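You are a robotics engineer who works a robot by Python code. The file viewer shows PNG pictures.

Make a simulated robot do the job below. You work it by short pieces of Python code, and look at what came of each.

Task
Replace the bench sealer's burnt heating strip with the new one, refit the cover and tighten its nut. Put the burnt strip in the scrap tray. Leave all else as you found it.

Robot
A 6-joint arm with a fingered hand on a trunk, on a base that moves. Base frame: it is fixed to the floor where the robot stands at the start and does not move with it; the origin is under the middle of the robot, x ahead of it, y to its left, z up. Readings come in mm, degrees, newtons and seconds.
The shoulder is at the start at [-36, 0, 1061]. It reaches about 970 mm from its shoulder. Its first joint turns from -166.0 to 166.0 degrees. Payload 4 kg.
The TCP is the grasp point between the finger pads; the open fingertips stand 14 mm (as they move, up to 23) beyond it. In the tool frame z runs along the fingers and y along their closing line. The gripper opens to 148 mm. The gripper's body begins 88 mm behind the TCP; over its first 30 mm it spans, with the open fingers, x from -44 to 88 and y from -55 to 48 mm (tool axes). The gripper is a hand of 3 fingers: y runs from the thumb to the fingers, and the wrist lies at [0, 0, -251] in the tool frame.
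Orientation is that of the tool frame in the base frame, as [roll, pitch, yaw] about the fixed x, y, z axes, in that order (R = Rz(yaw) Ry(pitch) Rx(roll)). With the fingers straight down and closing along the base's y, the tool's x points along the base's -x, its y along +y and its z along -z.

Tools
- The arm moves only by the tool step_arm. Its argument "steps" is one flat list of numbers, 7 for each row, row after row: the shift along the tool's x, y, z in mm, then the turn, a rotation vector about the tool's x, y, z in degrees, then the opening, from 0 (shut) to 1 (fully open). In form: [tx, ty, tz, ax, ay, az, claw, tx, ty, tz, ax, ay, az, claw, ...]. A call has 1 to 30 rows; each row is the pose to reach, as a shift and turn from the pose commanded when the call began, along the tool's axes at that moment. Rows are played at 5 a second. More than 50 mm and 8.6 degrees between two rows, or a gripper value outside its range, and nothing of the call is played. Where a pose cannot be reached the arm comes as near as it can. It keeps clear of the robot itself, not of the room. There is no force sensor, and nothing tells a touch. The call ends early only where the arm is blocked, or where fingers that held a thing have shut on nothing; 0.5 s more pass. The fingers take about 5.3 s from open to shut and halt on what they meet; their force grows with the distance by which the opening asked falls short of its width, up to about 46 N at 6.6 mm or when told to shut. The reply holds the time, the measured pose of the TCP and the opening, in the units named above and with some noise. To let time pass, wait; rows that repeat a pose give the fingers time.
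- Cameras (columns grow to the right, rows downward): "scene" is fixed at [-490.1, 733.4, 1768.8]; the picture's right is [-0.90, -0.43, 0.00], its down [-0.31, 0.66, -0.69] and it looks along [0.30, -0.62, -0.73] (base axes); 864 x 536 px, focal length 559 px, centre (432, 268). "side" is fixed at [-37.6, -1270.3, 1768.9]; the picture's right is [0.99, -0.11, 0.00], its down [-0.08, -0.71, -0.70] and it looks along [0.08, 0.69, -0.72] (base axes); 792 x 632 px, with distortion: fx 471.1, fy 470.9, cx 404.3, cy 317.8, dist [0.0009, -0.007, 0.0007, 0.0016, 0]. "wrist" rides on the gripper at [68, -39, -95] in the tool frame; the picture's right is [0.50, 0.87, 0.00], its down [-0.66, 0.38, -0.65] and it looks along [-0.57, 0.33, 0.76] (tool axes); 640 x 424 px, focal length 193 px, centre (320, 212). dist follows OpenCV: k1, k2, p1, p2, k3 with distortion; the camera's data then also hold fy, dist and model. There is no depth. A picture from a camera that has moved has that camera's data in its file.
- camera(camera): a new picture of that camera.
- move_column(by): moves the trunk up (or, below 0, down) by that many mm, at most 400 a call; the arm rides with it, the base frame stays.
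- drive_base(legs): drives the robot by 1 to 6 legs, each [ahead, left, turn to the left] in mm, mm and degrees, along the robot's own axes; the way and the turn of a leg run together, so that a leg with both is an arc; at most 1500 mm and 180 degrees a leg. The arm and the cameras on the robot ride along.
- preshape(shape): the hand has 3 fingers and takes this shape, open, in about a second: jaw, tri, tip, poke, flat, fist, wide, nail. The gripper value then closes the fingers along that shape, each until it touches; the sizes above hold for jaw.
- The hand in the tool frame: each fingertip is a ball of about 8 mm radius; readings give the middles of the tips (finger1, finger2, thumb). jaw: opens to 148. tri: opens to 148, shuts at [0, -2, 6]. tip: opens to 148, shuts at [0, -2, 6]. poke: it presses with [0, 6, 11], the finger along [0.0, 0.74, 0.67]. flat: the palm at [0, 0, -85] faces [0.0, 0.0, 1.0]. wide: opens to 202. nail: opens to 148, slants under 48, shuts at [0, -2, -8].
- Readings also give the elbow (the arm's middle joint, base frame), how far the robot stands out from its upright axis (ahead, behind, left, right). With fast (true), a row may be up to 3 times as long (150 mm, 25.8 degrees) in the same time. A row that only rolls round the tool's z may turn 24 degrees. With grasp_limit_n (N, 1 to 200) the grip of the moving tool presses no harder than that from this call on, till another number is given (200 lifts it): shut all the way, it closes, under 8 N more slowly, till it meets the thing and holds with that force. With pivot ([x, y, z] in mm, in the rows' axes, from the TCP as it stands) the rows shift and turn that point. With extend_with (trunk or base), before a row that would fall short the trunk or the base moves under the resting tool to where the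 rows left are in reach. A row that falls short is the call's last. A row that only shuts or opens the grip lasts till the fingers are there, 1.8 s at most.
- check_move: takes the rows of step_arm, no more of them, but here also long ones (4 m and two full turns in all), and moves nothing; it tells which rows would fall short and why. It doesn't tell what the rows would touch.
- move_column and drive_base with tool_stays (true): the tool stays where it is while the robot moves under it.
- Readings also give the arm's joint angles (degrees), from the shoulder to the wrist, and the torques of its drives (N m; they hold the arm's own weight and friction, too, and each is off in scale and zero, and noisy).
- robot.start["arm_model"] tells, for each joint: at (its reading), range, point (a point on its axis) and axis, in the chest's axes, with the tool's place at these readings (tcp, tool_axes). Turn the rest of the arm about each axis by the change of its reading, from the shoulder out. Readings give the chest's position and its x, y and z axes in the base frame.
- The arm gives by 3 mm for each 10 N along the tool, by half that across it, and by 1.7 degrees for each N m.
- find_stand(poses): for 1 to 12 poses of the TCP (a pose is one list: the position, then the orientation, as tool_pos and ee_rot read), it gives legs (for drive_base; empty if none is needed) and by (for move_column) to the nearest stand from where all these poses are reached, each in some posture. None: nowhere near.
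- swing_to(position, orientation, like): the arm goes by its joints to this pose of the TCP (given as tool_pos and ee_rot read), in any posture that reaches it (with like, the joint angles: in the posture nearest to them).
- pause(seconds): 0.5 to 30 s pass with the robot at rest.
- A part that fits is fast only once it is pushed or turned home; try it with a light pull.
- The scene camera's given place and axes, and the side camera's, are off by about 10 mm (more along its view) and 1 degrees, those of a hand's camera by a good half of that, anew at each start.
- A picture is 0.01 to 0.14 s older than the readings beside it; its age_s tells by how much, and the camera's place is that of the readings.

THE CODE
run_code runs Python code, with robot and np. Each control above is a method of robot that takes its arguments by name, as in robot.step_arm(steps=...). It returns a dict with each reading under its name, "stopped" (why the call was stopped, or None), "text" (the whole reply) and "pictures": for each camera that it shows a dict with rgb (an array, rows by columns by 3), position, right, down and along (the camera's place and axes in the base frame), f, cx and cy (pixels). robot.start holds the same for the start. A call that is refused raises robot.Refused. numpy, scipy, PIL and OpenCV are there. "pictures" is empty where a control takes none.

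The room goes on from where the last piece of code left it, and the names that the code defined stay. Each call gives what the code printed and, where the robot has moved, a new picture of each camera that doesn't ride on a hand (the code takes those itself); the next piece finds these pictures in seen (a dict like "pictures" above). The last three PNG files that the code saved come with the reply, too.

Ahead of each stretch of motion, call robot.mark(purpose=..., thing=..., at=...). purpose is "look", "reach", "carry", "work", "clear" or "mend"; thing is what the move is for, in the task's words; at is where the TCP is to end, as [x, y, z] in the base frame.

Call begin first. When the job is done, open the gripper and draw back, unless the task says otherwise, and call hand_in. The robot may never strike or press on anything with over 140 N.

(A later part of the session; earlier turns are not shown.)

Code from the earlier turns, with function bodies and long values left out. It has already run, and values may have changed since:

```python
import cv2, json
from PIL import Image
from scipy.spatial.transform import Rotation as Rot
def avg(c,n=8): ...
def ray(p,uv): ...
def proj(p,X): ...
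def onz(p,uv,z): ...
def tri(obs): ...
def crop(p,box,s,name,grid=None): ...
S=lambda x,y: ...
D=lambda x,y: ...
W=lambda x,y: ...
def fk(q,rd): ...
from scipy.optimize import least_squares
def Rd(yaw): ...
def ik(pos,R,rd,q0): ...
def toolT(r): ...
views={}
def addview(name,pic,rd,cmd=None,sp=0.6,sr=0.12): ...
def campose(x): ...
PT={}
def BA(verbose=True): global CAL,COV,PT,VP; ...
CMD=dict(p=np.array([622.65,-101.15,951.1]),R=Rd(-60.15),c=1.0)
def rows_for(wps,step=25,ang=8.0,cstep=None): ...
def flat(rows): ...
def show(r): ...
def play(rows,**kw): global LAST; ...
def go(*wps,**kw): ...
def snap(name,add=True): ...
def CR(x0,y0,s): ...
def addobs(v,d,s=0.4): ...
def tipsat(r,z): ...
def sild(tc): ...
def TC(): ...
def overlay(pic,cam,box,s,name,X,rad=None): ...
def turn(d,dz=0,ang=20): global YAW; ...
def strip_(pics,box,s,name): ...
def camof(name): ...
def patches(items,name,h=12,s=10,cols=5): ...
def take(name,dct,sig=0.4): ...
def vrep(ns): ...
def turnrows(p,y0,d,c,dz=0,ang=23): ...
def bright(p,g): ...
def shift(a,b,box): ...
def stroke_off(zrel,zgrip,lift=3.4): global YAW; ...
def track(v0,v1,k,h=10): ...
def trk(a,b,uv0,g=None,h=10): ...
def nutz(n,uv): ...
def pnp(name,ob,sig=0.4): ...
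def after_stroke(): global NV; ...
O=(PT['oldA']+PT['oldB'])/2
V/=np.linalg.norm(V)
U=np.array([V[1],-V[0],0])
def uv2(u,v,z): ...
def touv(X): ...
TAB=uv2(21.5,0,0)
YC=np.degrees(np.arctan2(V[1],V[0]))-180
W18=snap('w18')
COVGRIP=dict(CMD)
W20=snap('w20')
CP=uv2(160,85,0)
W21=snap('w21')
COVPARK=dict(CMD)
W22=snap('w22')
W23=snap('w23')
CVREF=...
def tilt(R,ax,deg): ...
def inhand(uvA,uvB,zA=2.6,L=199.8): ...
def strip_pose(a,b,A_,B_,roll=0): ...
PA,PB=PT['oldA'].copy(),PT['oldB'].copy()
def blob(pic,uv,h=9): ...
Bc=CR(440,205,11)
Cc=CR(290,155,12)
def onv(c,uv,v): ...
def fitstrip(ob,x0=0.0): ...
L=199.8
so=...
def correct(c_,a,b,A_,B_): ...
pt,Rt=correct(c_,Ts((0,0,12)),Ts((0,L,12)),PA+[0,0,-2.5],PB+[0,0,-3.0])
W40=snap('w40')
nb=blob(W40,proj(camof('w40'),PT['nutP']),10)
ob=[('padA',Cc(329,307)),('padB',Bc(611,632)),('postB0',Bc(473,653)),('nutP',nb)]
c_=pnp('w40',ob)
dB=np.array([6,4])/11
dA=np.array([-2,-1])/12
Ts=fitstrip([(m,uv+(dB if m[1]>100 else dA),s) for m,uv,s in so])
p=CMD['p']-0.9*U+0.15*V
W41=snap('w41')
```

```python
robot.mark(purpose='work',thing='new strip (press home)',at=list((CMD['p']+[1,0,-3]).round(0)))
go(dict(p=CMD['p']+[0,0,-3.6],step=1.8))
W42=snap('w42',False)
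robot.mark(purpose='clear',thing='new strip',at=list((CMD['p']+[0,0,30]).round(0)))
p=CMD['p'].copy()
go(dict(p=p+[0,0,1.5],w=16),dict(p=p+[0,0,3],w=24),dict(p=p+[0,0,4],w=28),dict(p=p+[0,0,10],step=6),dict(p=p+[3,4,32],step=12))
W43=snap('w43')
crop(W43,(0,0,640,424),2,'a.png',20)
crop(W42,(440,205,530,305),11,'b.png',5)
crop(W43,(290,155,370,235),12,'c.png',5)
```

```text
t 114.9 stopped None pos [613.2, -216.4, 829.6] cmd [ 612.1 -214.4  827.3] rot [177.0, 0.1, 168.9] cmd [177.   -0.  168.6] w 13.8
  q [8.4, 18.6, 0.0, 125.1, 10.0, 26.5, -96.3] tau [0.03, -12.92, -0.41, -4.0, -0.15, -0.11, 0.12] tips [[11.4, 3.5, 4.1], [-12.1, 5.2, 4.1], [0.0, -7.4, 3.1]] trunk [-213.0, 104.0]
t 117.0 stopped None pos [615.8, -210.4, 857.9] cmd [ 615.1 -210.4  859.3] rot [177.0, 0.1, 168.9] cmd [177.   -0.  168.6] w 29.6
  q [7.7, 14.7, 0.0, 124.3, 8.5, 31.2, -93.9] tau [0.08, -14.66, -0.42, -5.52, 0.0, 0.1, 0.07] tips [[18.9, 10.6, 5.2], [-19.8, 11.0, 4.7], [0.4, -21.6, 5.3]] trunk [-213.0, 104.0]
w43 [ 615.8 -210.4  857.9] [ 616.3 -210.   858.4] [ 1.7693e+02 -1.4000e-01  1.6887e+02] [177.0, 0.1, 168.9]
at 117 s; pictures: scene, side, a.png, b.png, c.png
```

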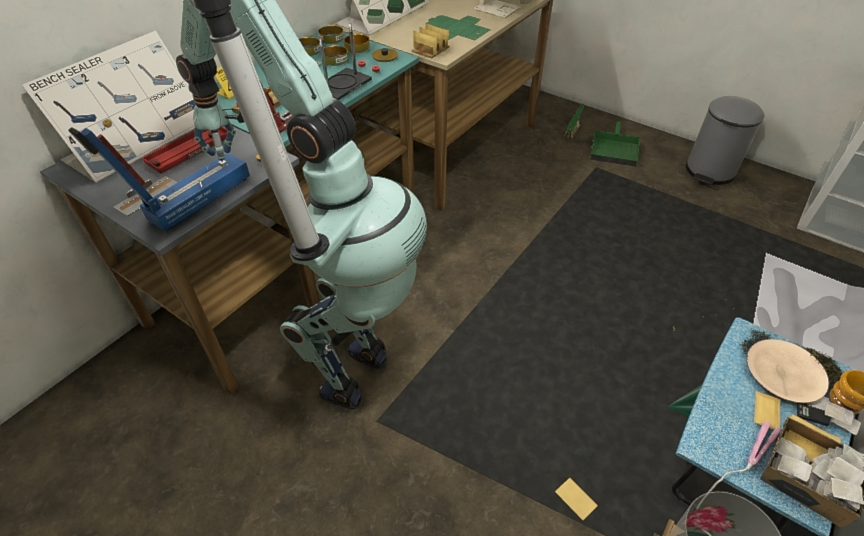

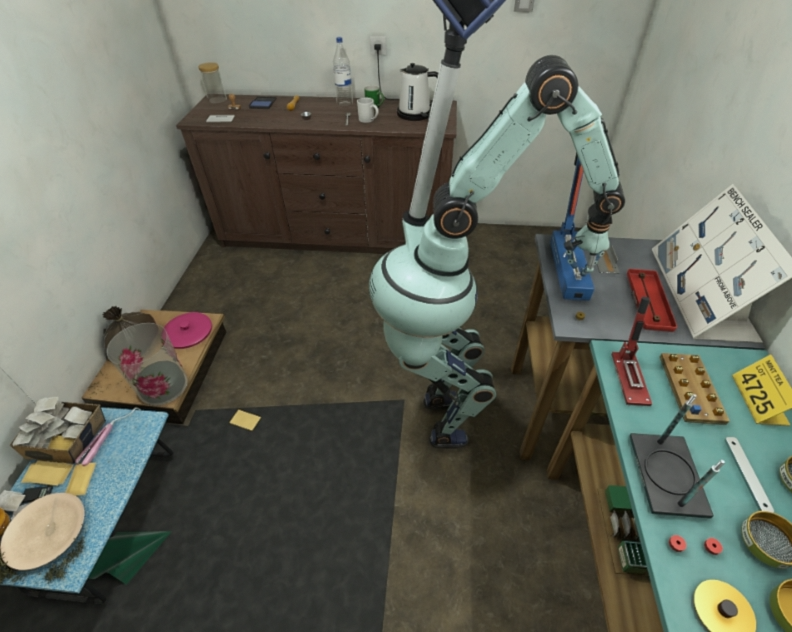

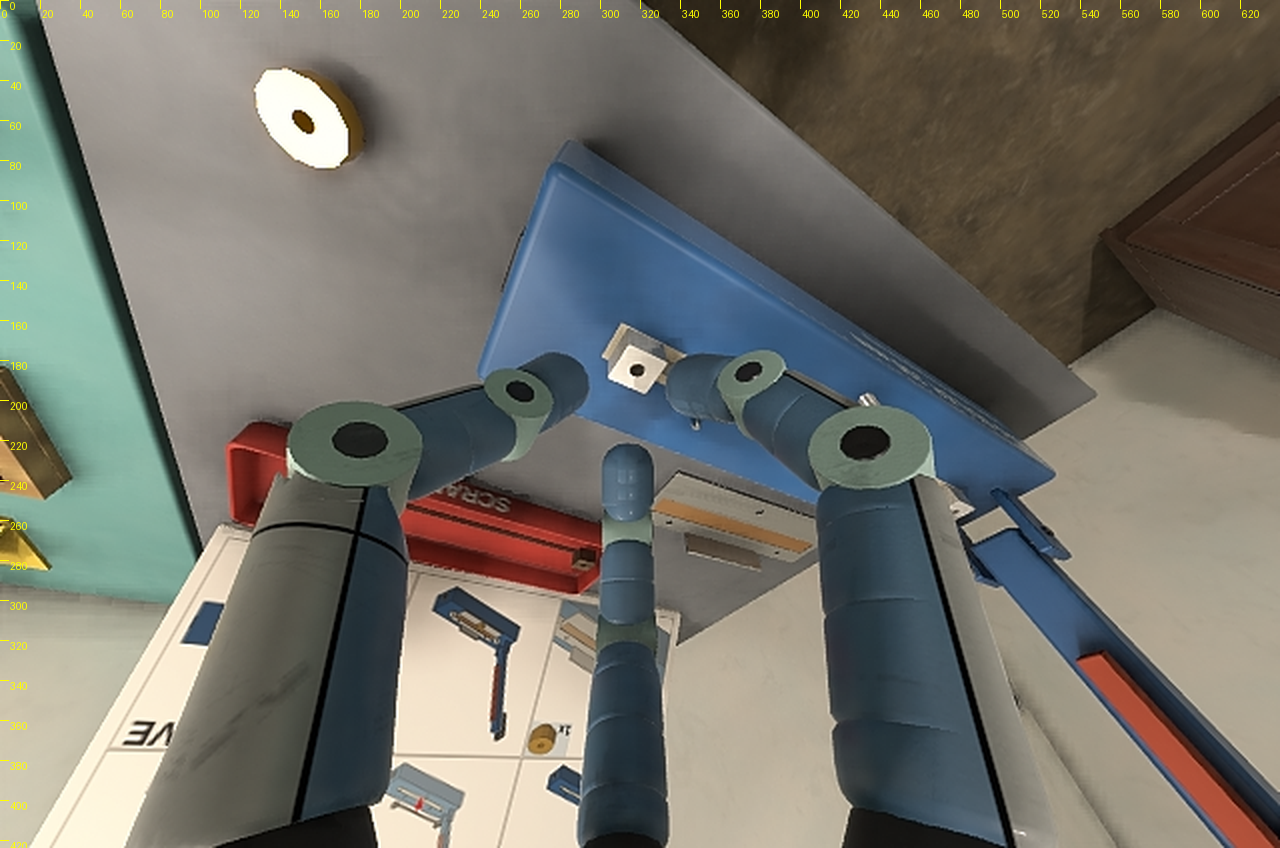

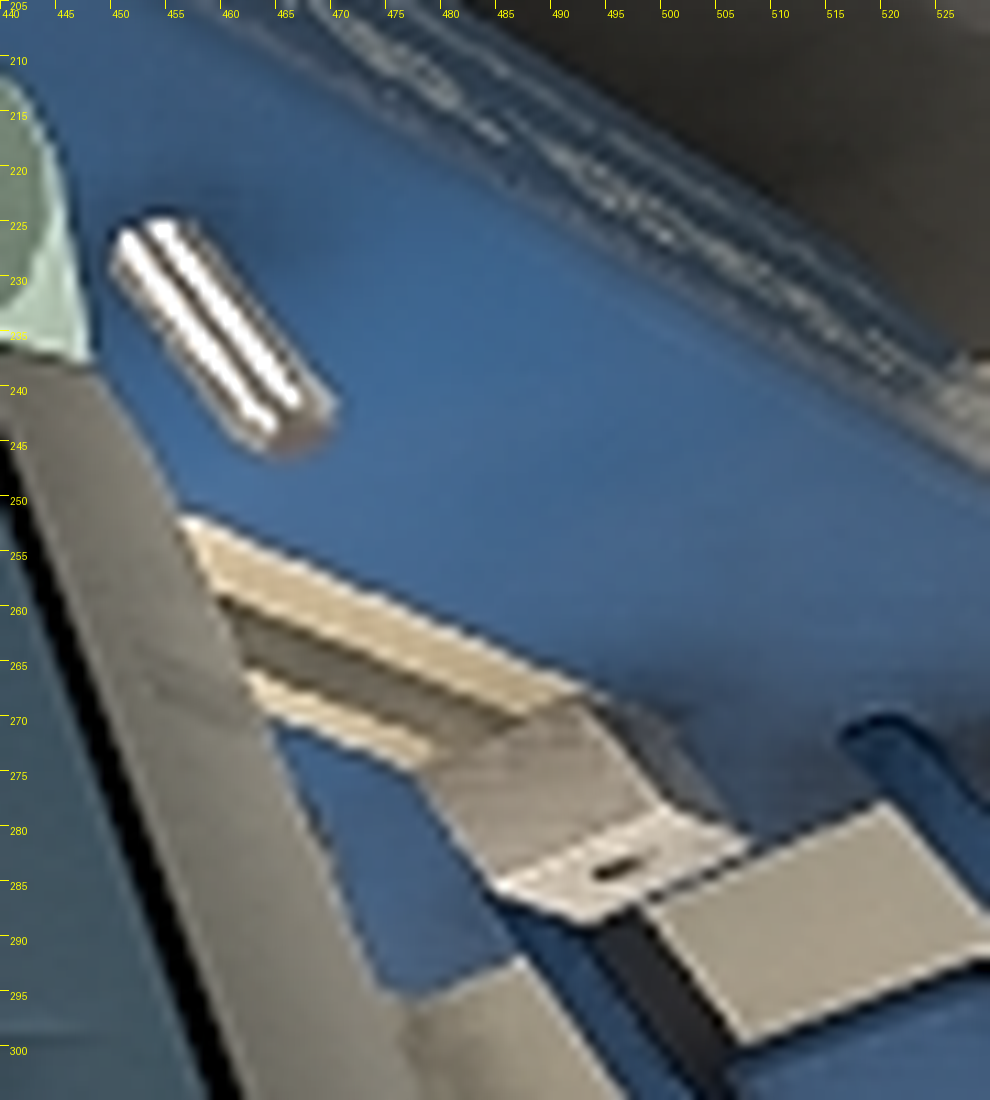

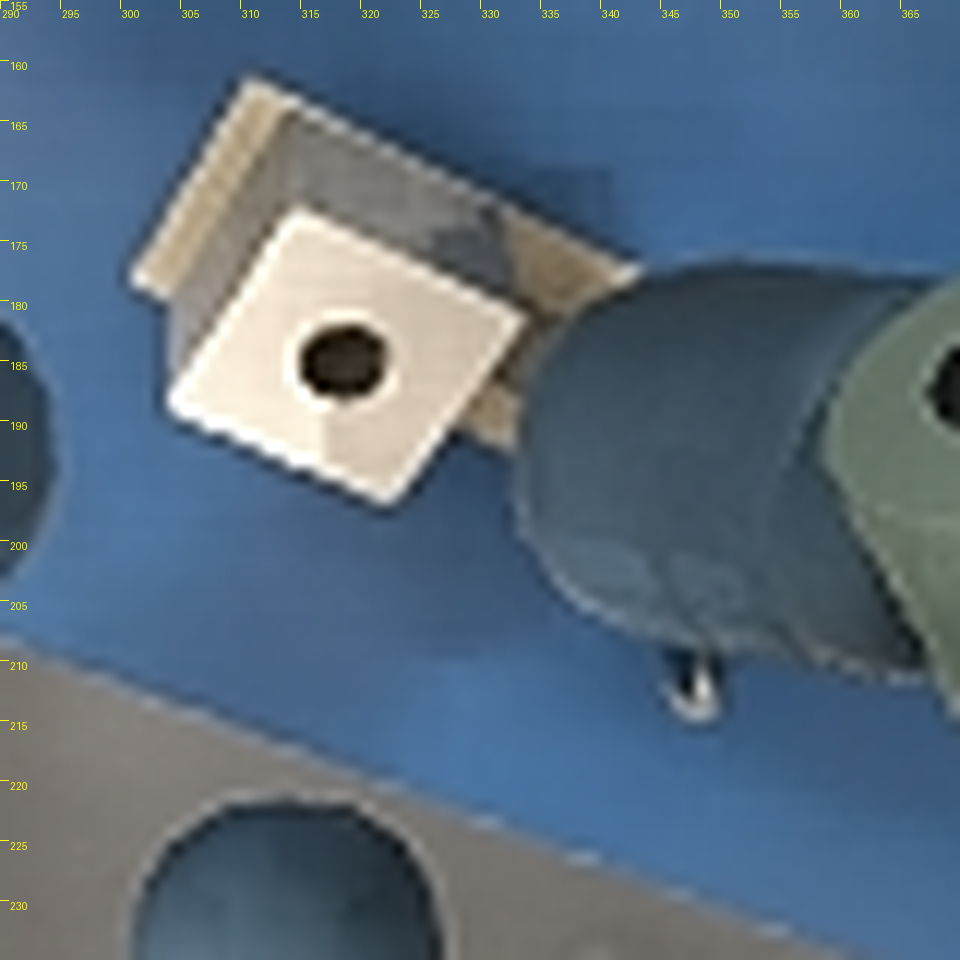

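```python
PT['padA2']=uv2(8.1,-109.75,816.2)
nb=blob(W43,proj(camof('w43'),PT['nutP']),10)
ob=[('padA',Cc(250,72)),('padA2',Cc(124,281)),('nutP',nb)]
c_=pnp('w43',ob,0.25);print([(proj(c_,PT[k])-uv).round(1) for k,uv in ob])
h=blob(W43,Cc(343,362),6);print(h,Cc(343,362))
for z in [828.2,829,830]: print(z,touv(onz(c_,h,z)).round(2))
for z in [816.2,817,818]: print('bottom corner',z,touv(onz(c_,Cc(293,112),z)).round(2))
print('burnt',touv(onz(VP['w23'],CR(285,150,13)(305,183),816.2)),touv(onz(VP['w23'],CR(285,150,13)(140,375),816.2)))
def rect(pic,cam,u0,u1,v0,v1,z,s):
    vv,uu=np.meshgrid(np.arange(v0,v1,1/s),np.arange(u0,u1,1/s));X=O+uu[...,None]*U+vv[...,None]*V+np.array([0,0,z]);q=proj(cam,X).astype(np.float32)-.5
    return cv2.remap(pic['rgb'],q[...,0],q[...,1],cv2.INTER_CUBIC)
Image.fromarray(np.hstack([rect(W23,VP['w23'],-14,22,-115,-80,816.2,18),rect(W43,c_,-14,22,-115,-80,816.2,18)])).save('a.png')
strip_([bright(W43,.5)],(308,175,328,195),30,'b.png')
```

```text
w43 pnp cost 7.3 [ 0.49  0.08  0.18 -0.05 -0.01  0.07]
[array([-0.2,  0.2]), array([ 0.4, -0.4]), array([-0.1,  0.1])]
[318.62385579 185.14618587] [318.58333333 185.16666667]
828.2 [ 3.700e-01 -9.906e+01  8.282e+02]
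829 [-9.000e-02 -9.936e+01  8.290e+02]
830 [-6.700e-01 -9.975e+01  8.300e+02]
bottom corner 816.2 [  -6.96 -106.16  816.2 ]
bottom corner 817 [  -7.33 -106.39  817.  ]
bottom corner 818 [  -7.8  -106.68  818.  ]
burnt [  -6.82268159 -107.10487503  816.2       ] [   8.95470442 -109.66409057  816.2       ]
at 117 s; pictures: a.png, b.png
```

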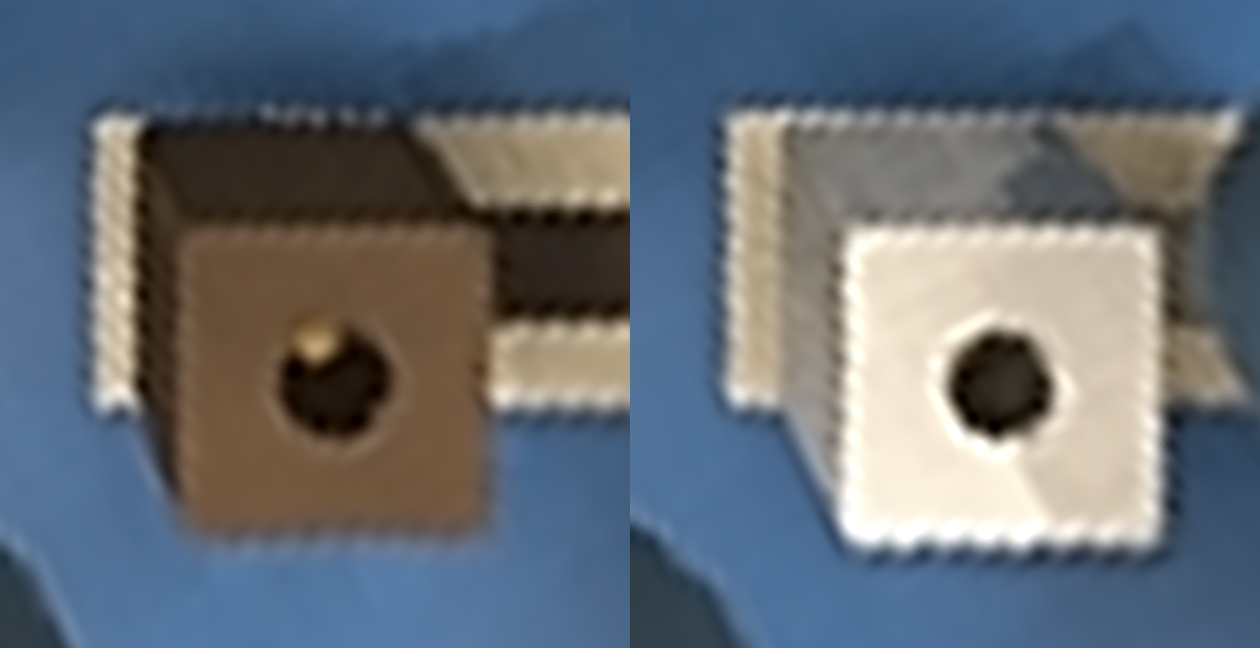

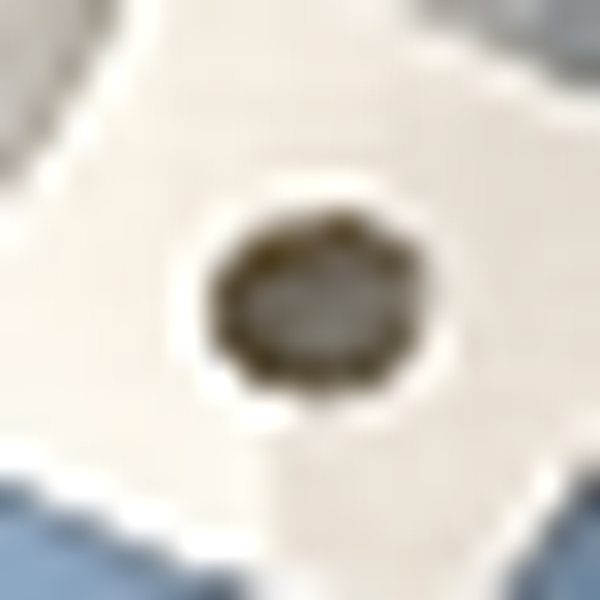

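```python
robot.mark(purpose='reach',thing='cover',at=list((CP+[0,0,779]).round(0)))
go(dict(p=uv2(85,0,872),yaw=YC-35,step=25,w=28))
W44=snap('w44')
crop(W44,(0,0,640,424),2,'a.png',20)
patches([('w44',k) for k in ['oldA','oldB','padA2','hole_-y','hole_+y','nut']],'b.png',h=20,s=10,cols=3)
```

```text
t 118.9 stopped None pos [717.4, -125.1, 871.6] cmd [ 716.7 -124.9  872. ] rot [-179.8, 0.0, -135.7] cmd [ 180.     0.  -135.7] w 29.6
  q [-5.6, 24.1, 0.0, 103.2, -1.6, 42.6, -127.8] tau [-0.04, -19.26, -0.41, -6.29, -0.06, 0.03, 0.09] tips [[18.9, 10.6, 5.2], [-19.8, 11.0, 4.7], [0.4, -21.6, 5.3]] trunk [-213.0, 104.0]
w44 [ 717.4 -125.1  871.6] [ 717.9 -125.1  870.6] [-1.7970e+02  5.0000e-02 -1.3569e+02] [-179.8, 0.0, -135.7]
at 119 s; pictures: scene, side, a.png, b.png
```

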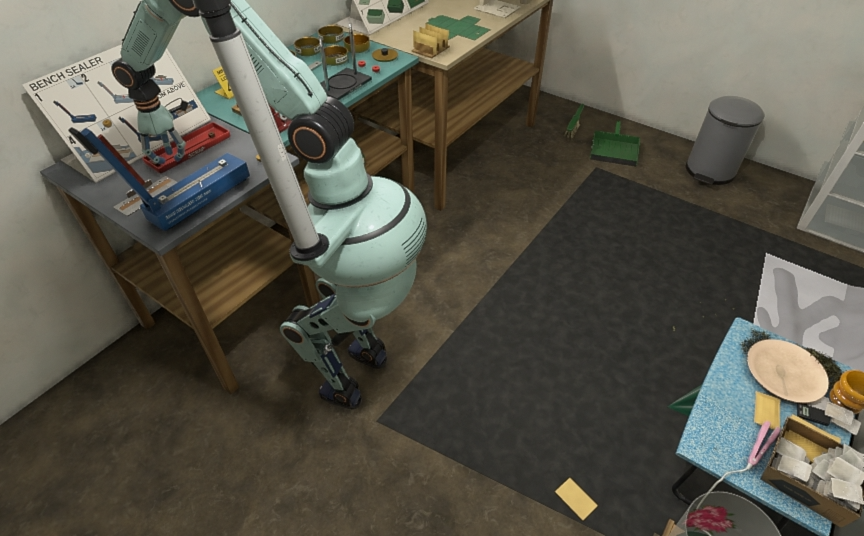

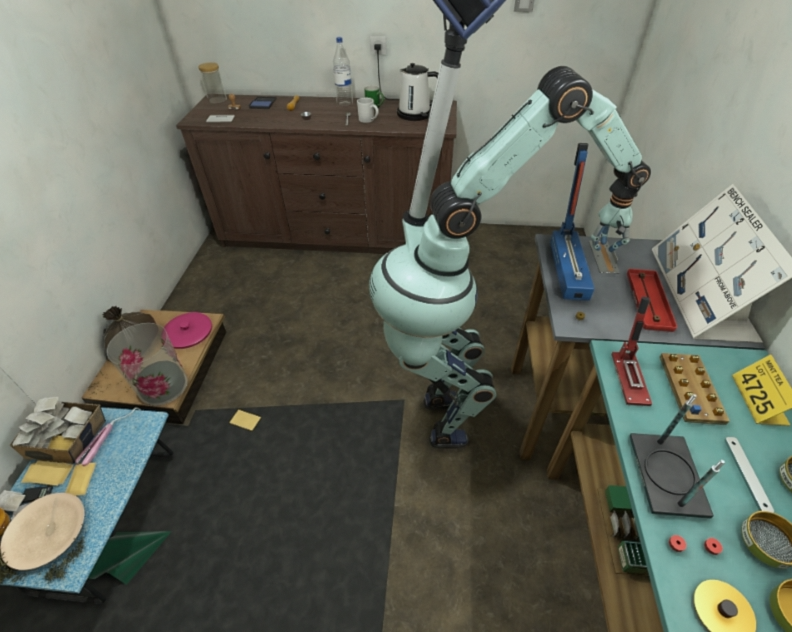

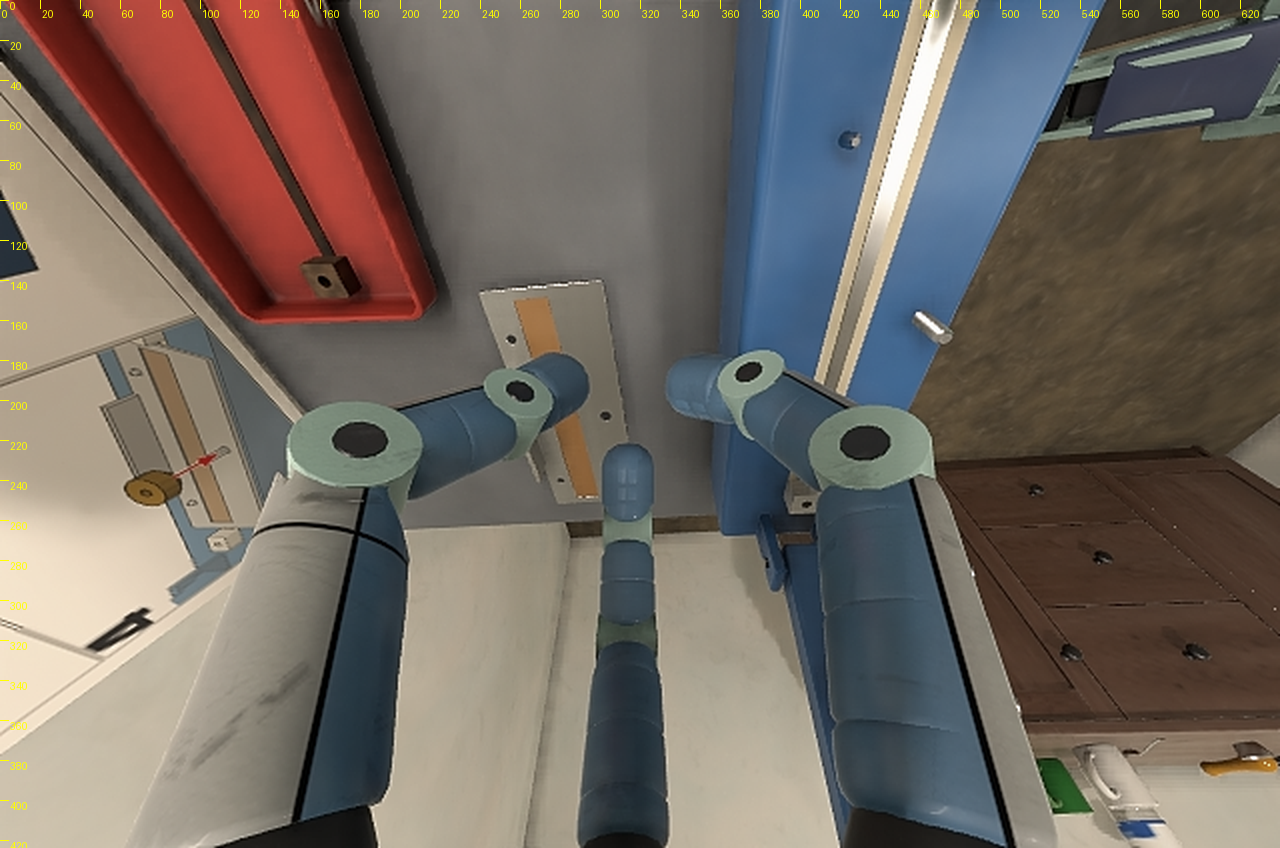

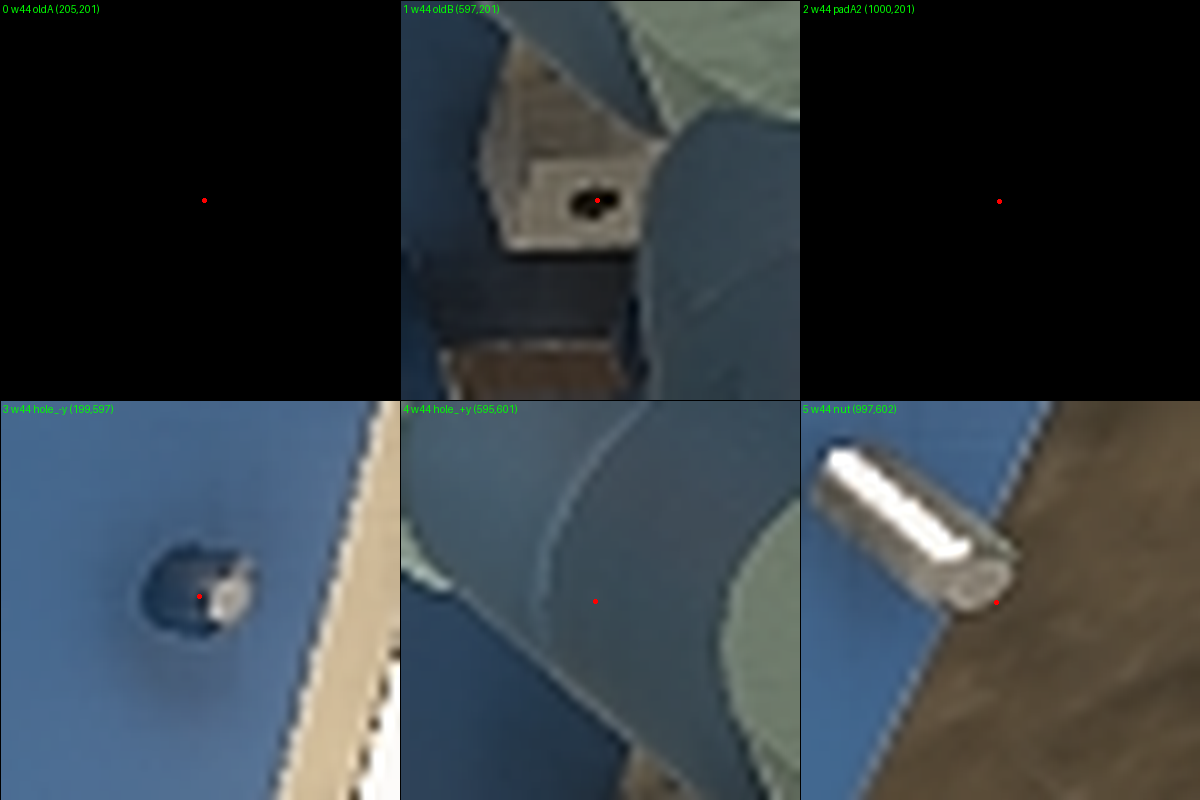

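```python
Image.fromarray(rect(W44,camof('w44'),-14,24,-90,40,816.2,10)).save('a.png')
p=COVPARK['p'].copy()
go(dict(p=np.r_[p[:2]+[-12,-10],835],yaw=YC-2,step=25),dict(p=np.r_[p[:2],805],yaw=YC,step=20))
W45=snap('w45')
CVK=['hole_-y','win_far_-y','win_near_-y','win_far_+y']
for uv in [(371.5,104.3),(409.5,73),(432,92),(290,229)]: print(trk(W22,W45,uv)-uv)
go(dict(p=np.r_[p[:2],785],step=12),dict(p=np.r_[p[:2],779.3],step=6),dict(w=0),grasp_limit_n=30)
W46=snap('w46')
for k in CVK: print(k,(trk(W21,W46,CVREF[k],h=6)-CVREF[k]).round(1))
crop(W46,(160,0,560,320),3,'b.png',20)
```

```text
t 120.7 stopped None pos [807.0, -55.0, 805.0] cmd [806.2 -55.3 805. ] rot [-179.9, 0.0, -100.6] cmd [-180.     0.  -100.7] w 29.6
  q [-11.3, 42.6, 0.0, 79.7, -2.6, 47.8, -156.7] tau [-0.56, -24.17, -0.38, -6.63, -0.06, -0.02, 0.12] tips [[18.9, 10.6, 5.2], [-19.8, 11.0, 4.7], [0.4, -21.6, 5.3]] trunk [-213.0, 104.0]
w45 [807. -55. 805.] [806.4 -55.9 804.6] [-1.7983e+02  6.0000e-02 -1.0057e+02] [-179.9, 0.0, -100.6]
[ 1.36483765 -1.35493927]
[ 1.94256592 -1.25570679]
[ 1.90209961 -1.00645447]
[-0.04067993 -1.09339905]
t 123.6 stopped None pos [807.7, -56.5, 778.7] cmd [806.2 -55.3 779.3] rot [-179.8, 0.2, -100.6] cmd [-180.     0.  -100.7] w 3.5
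  q [-11.1, 45.2, 0.0, 79.5, -2.7, 45.3, -156.7] tau [-0.99, -25.25, -0.45, -6.67, -0.12, 0.08, 0.11] tips [[4.6, 4.2, 3.4], [-3.5, 4.4, 4.4], [-0.1, -8.8, 5.8]] trunk [-213.0, 104.0]
w46 [807.7 -56.5 778.7] [806.4 -57.2 777.7] [-1.7981e+02 -3.0000e-02 -1.0070e+02] [-179.8, 0.2, -100.6]
hole_-y [ 2.7 -0.9]
win_far_-y [ 4.3 -1.2]
win_near_-y [ 4.3 -0.3]
win_far_+y [-1.4 -0.4]
at 124 s; pictures: scene, side, a.png, b.png
```

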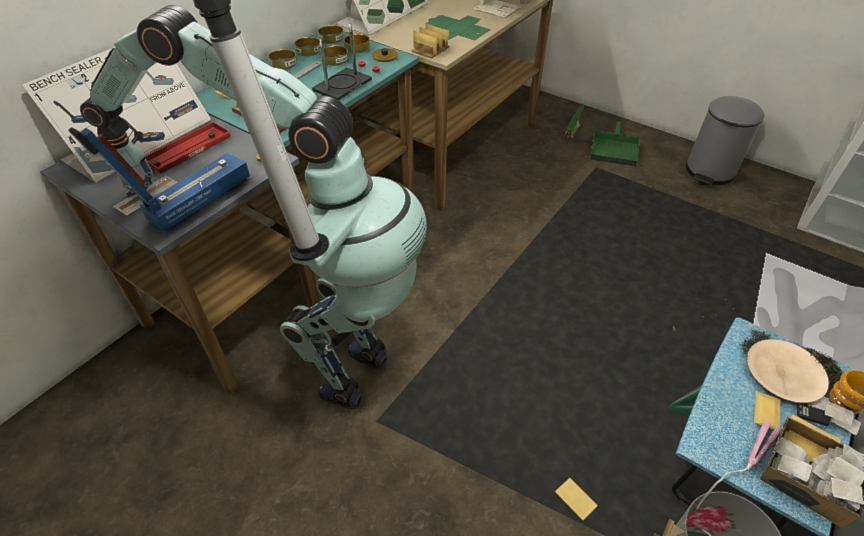

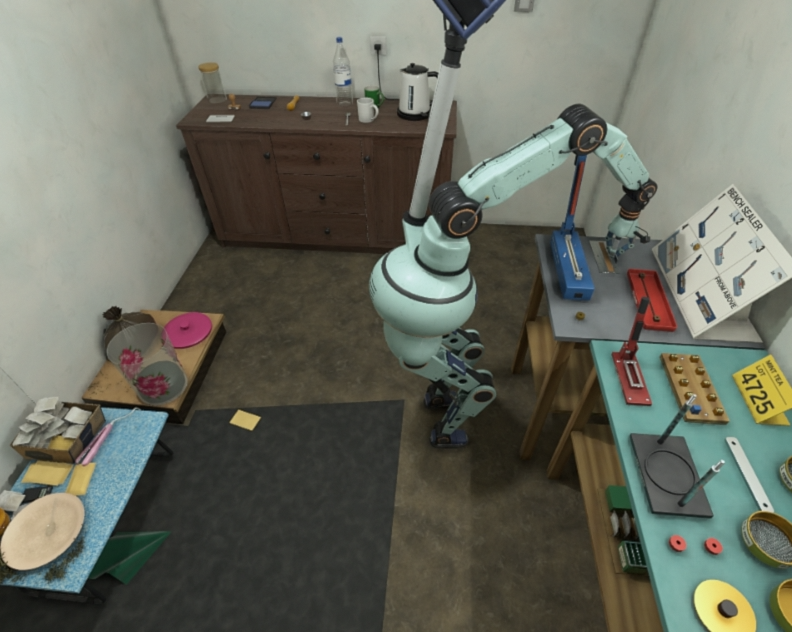

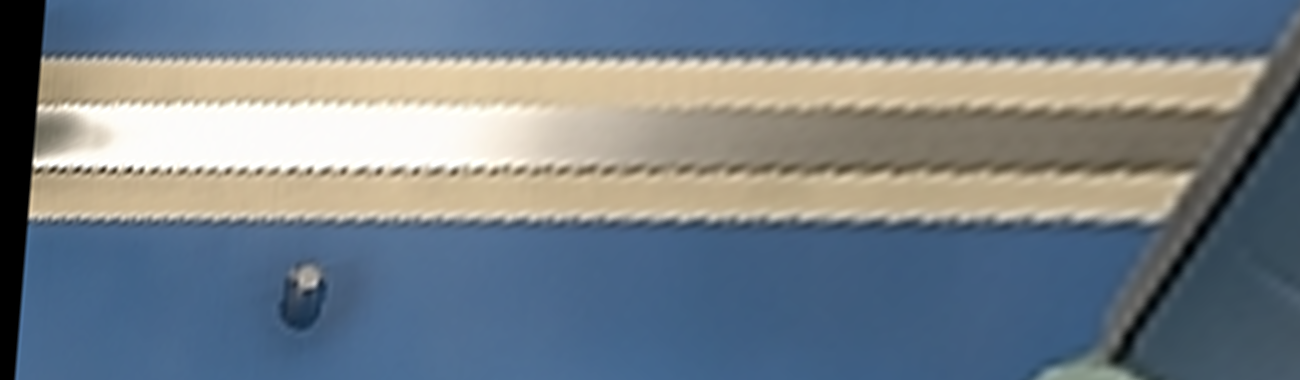

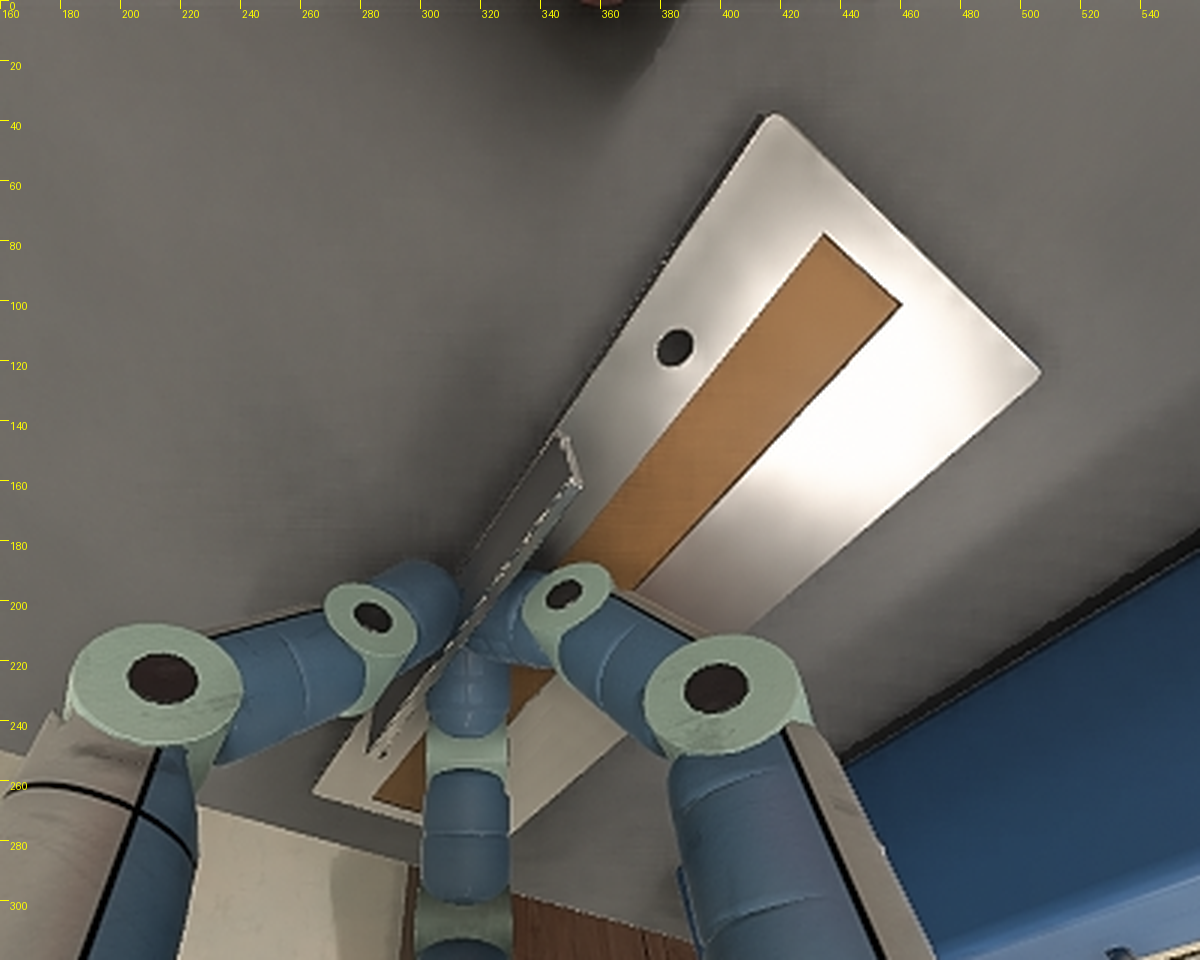

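```python
robot.mark(purpose='carry',thing='cover',at=list((TAB+[0,0,836]).round(0)))
p=CMD['p'].copy();q=COVGRIP['p']
go(dict(p=p+[0,0,6],step=6),dict(p=p+[0,0,55],step=25),dict(p=p+[-16,-6,82],step=32),dict(p=q+[15,5,30],step=32),dict(p=q+[0,0,21],step=10))
W47=snap('w47')
crop(W47,(160,0,560,320),3,'a.png',20)
strip_([W20,W47],(255,225,320,290),10,'b.png')
strip_([W20,W47],(335,5,515,175),4,'c.png')
```

```text
t 126.3 stopped None pos [652.3, -113.3, 856.4] cmd [ 654.  -111.8  858.2] rot [-179.9, 0.0, -100.6] cmd [-180.     0.  -100.7] w 3.5
  q [-8.0, 18.9, 0.0, 116.5, -2.7, 34.6, -159.5] tau [-0.29, -17.23, -0.51, -5.92, -0.07, 0.01, 0.05] tips [[4.6, 4.2, 3.4], [-3.5, 4.4, 4.4], [-0.1, -8.8, 5.8]] trunk [-213.0, 104.0]
w47 [ 652.3 -113.3  856.4] [ 653.3 -112.7  857.4] [-1.7993e+02 -1.3000e-01 -1.0060e+02] [-179.9, 0.0, -100.6]
at 126 s; pictures: scene, side, a.png, b.png, c.png
```

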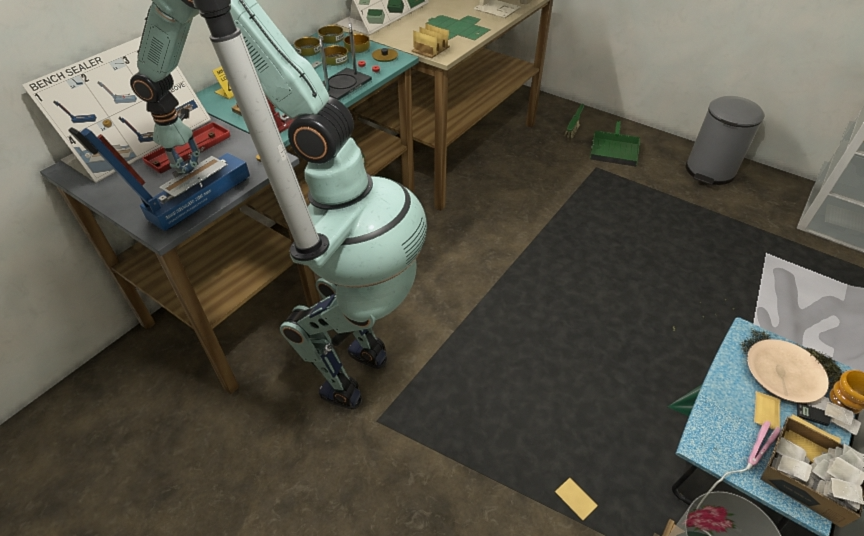

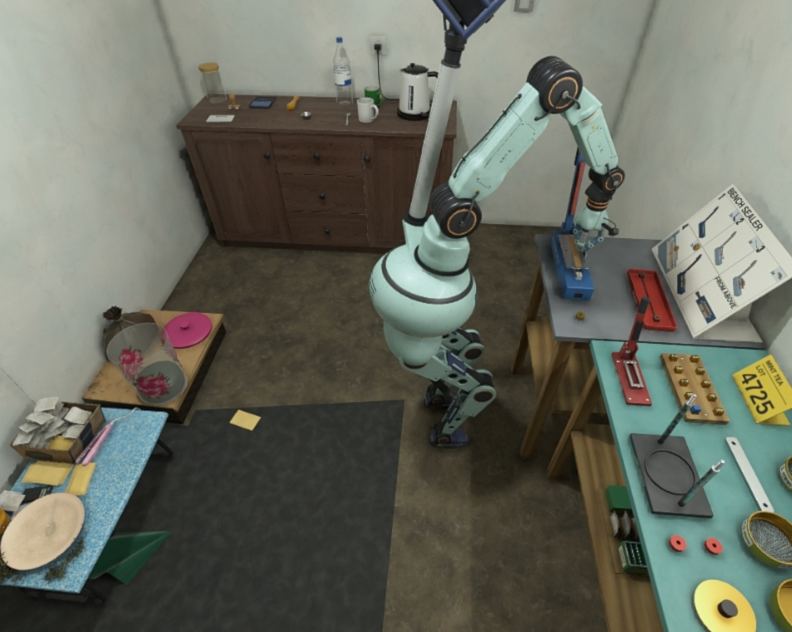

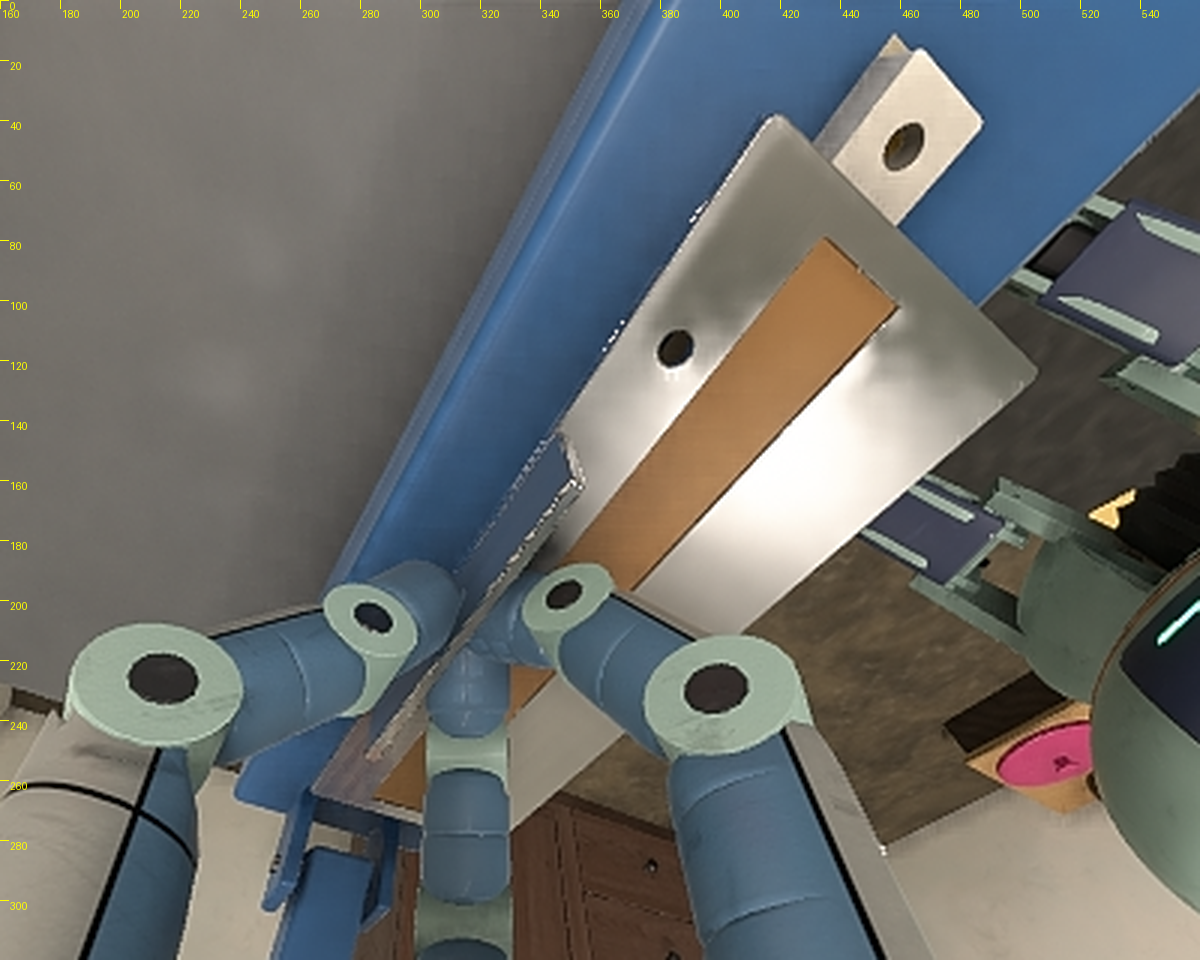

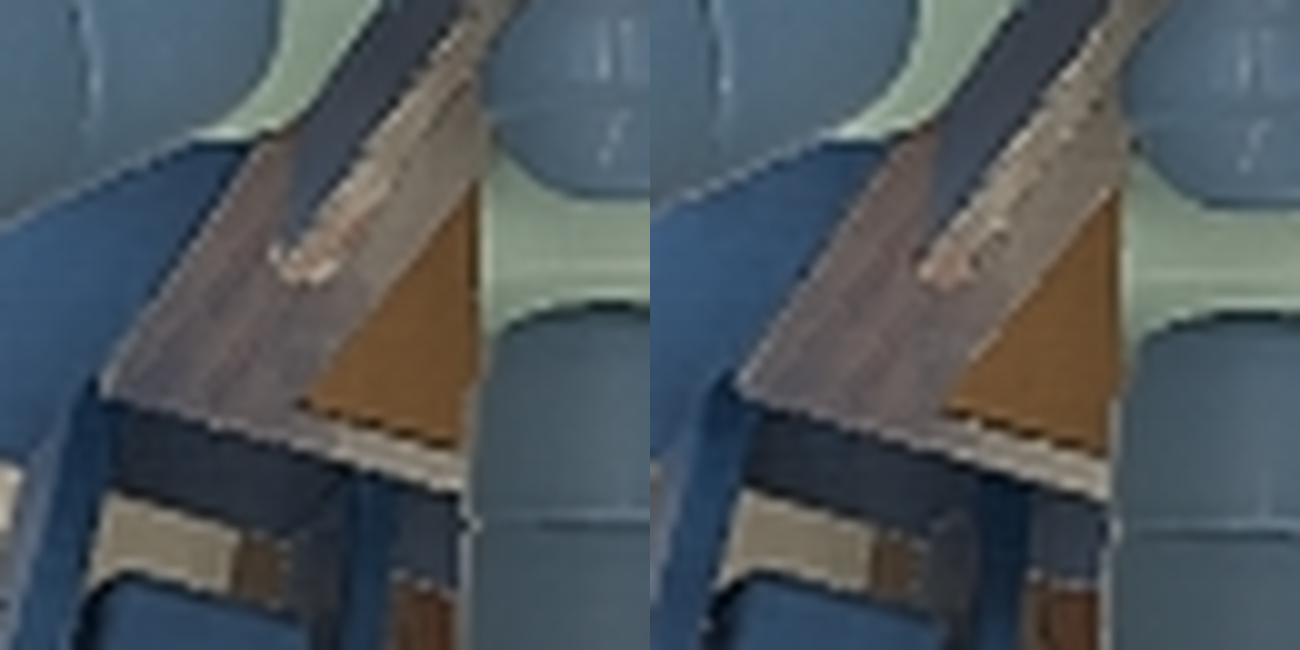

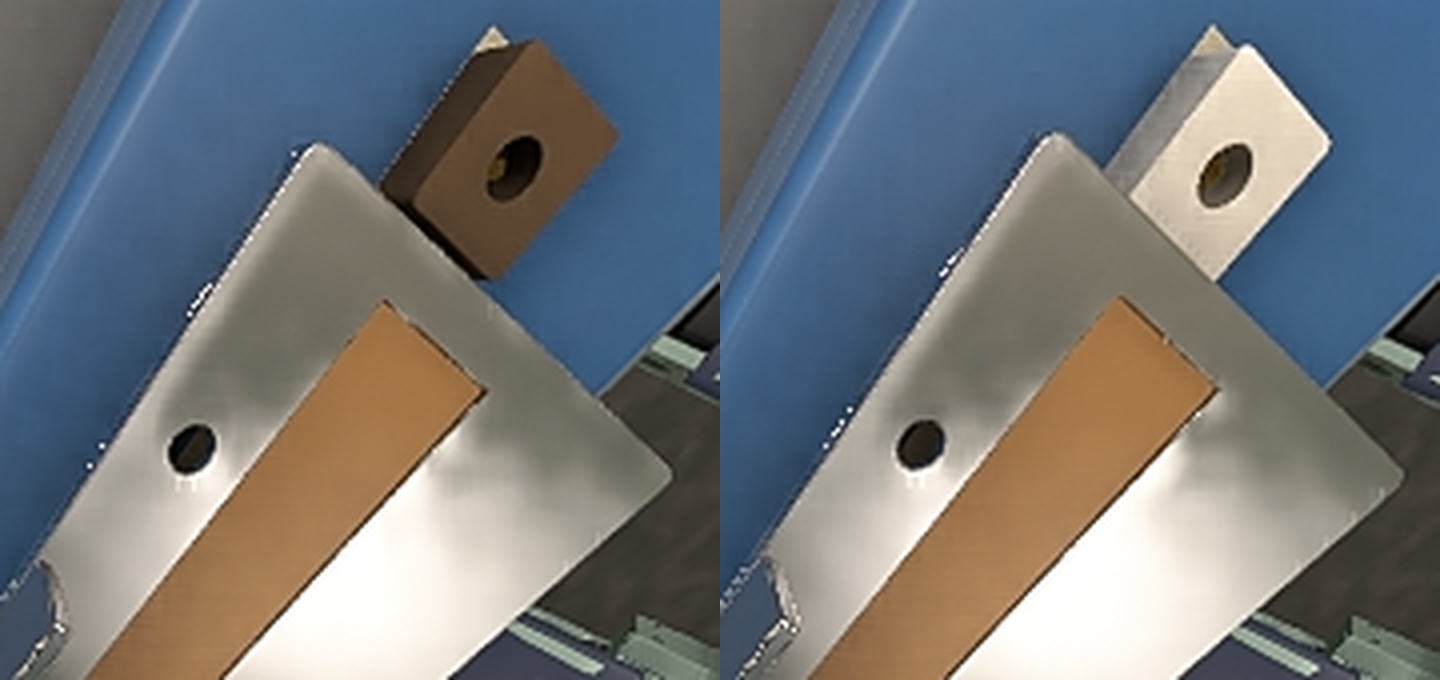

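```python
CK=['hole_-y','win_far_-y','win_near_-y','win_far_+y','cov_far_-y','cov_near_-y','cov_far_+y','tabA','tabB']
CEN=uv2(0,0,820)
def fitcover(cam,uvs,Mdl,sig=0.3):
    def T(y,m): return CEN+y[:3]+Rot.from_rotvec(np.radians(y[3:])).as_matrix()@(m-CEN)
    s=least_squares(lambda y:np.concatenate([(proj(cam,T(y,Mdl[k]))-uvs[k])/sig for k in uvs]),[0,0,10,0,0,0],loss='soft_l1',f_scale=2)
    y=s.x;print('cover cost',round(2*s.cost,1),'duvz',np.round([y[:3]@U,y[:3]@V,y[2]],2),'rot u,v,z',np.round([y[3:]@U,y[3:]@V,y[5]],2),'+-',np.sqrt(np.diag(np.linalg.inv(s.jac.T@s.jac))).round(2))
    for k,m in [('stud',uv2(-27.1,0.2,817)),('pinA',uv2(17.1,-59.9,817)),('pinB',uv2(17.1,59.9,817))]:
        d=T(y,m)-m;print('  ',k,np.round([d@U,d@V,d[2]],2))
    return y,T
uv20={k:trk(W18,W20,CVREF[k],h=5) for k in CVK};uv20['hole_-y']=blob(W20,uv20['hole_-y'],10);print(uv20,CVREF)
uv20['cov_far_+y']=np.array([255+9.5,225+38.8]);uv20['tabB']=np.array([255+29.2,225+27.5]);uv20['tabA']=np.array([335+58/4,5+622/4])
uv20['cov_far_-y']=np.array([335+315/4,5+134/4]);uv20['cov_near_-y']=np.array([335+678/4,5+473/4])
y20,T=fitcover(VP['w20'],uv20,PT,0.5)
# model points made consistent with the picture on the way off
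Mdl={}
for k in CK:
    X=T(y20,PT[k]);o,d=ray(VP['w20'],uv20[k]);X=o+d*((X-o)@d)
    Mdl[k]=CEN+Rot.from_rotvec(np.radians(y20[3:])).as_matrix().T@(X-CEN-y20[:3])
SE={'pad':((458,11.5),816.2),'corner':((240,266),815),'brk':((252,301),838),'brk2':((286,306),838)}
SE3={k:onz(VP['w20'],uv,z) for k,(uv,z) in SE.items()};print({k:touv(x).round(0) for k,x in SE3.items()})
def meas_cover(n,ref='w20'):
    pic=views[n]['pic'];VP.pop(n,None)
    ob=[(SE3[k],trk(views[ref]['pic'],pic,proj(VP[ref],SE3[k]),proj(camof(n),SE3[k]),h=3 if k=='pad' else 7)) for k in SE]
    c_=pnp(n,ob,0.3);print([(proj(c_,X)-uv).round(1) for X,uv in ob]);vrep([n])
    uvs={k:trk(W20,pic,uv20[k],uv20[k]+GUESS.get(k,0),h=4 if k in('cov_far_+y',) else 6) for k in CK};uvs['hole_-y']=blob(pic,uvs['hole_-y'],10)
    print({k:(uvs[k]-uv20[k]).round(1) for k in CK})
    return c_,fitcover(c_,uvs,Mdl)[0]
GUESS={'win_far_-y':np.array([3.5,-1]),'win_near_-y':np.array([3,-.5]),'cov_far_-y':np.array([4,-3]),'cov_near_-y':np.array([3,0])}
c_,y=meas_cover('w47')
print('newA',tri([(c_,blob(W47,(461.3,48.7),11)),(VP['w43'],h)]));print(touv(tri([(c_,np.array([335+505/4,5+175/4])),(VP['w43'],h)])[0]))
```

```text
{'hole_-y': array([383.10906245, 116.24086935]), 'win_far_-y': array([430.61120605,  79.2663269 ]), 'win_near_-y': array([456.82971191, 102.9720459 ]), 'win_far_+y': array([289.75326538, 267.85620117])} {'hole_-y': array([383., 118.]), 'win_far_-y': array([431.125,  80.375]), 'win_near_-y': array([457.   , 103.125]), 'win_far_+y': array([283.75, 266.25])}
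cover cost 53.5 duvz [ 0.11 -0.16 22.25] rot u,v,z [ 0.09 -0.1   0.39] +- [0.2  0.09 0.25 0.27 0.36 0.12]
   stud [ 0.11 -0.34 22.2 ]
   pinA [ 0.53 -0.04 22.19]
   pinB [-0.3  -0.04 22.38]
{'pad': array([   8., -110.,  816.]), 'corner': array([ 41., 146., 815.]), 'brk': array([ 12., 174., 838.]), 'brk2': array([-29., 166., 838.])}
w47 pnp cost 45.0 [ 3.37  0.63 -0.85  0.13 -0.04  0.71]
[array([-0.3, -0.1]), array([0.4, 0.1]), array([-0.1,  0. ]), array([0.1, 0.2])]
w47 [ 656.1 -112.4  856. ] [-1.799e+02  7.000e-02 -9.989e+01] minus cmd [ 2.2 -0.5 -2.2] [ 0.05 -0.11  0.83]
{'hole_-y': array([ 2.3, -1.4]), 'win_far_-y': array([-3., -3.]), 'win_near_-y': array([ 3.6, -1.3]), 'win_far_+y': array([0.3, 0.8]), 'cov_far_-y': array([ 4. , -2.6]), 'cov_near_-y': array([2.7, 0.3]), 'cov_far_+y': array([-1.4,  0.2]), 'tabA': array([ 1.3, -1.5]), 'tabB': array([-1.4,  0.4])}
cover cost 110.9 duvz [ 1.74 -0.88 22.16] rot u,v,z [0.76 0.29 0.96] +- [0.12 0.06 0.14 0.14 0.22 0.08]
   stud [ 1.73 -1.29 22.29]
   pinA [ 2.72 -0.54 21.27]
   pinB [ 0.73 -0.56 22.87]
newA (array([ 617.41711177, -206.16298513,  824.91158049]), [array([-0.6,  1.8]), array([-0.9,  0. ])])
[  2.66322668 -98.35642021 824.83971611]
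at 126 s; pictures: none, as the robot has not moved
```

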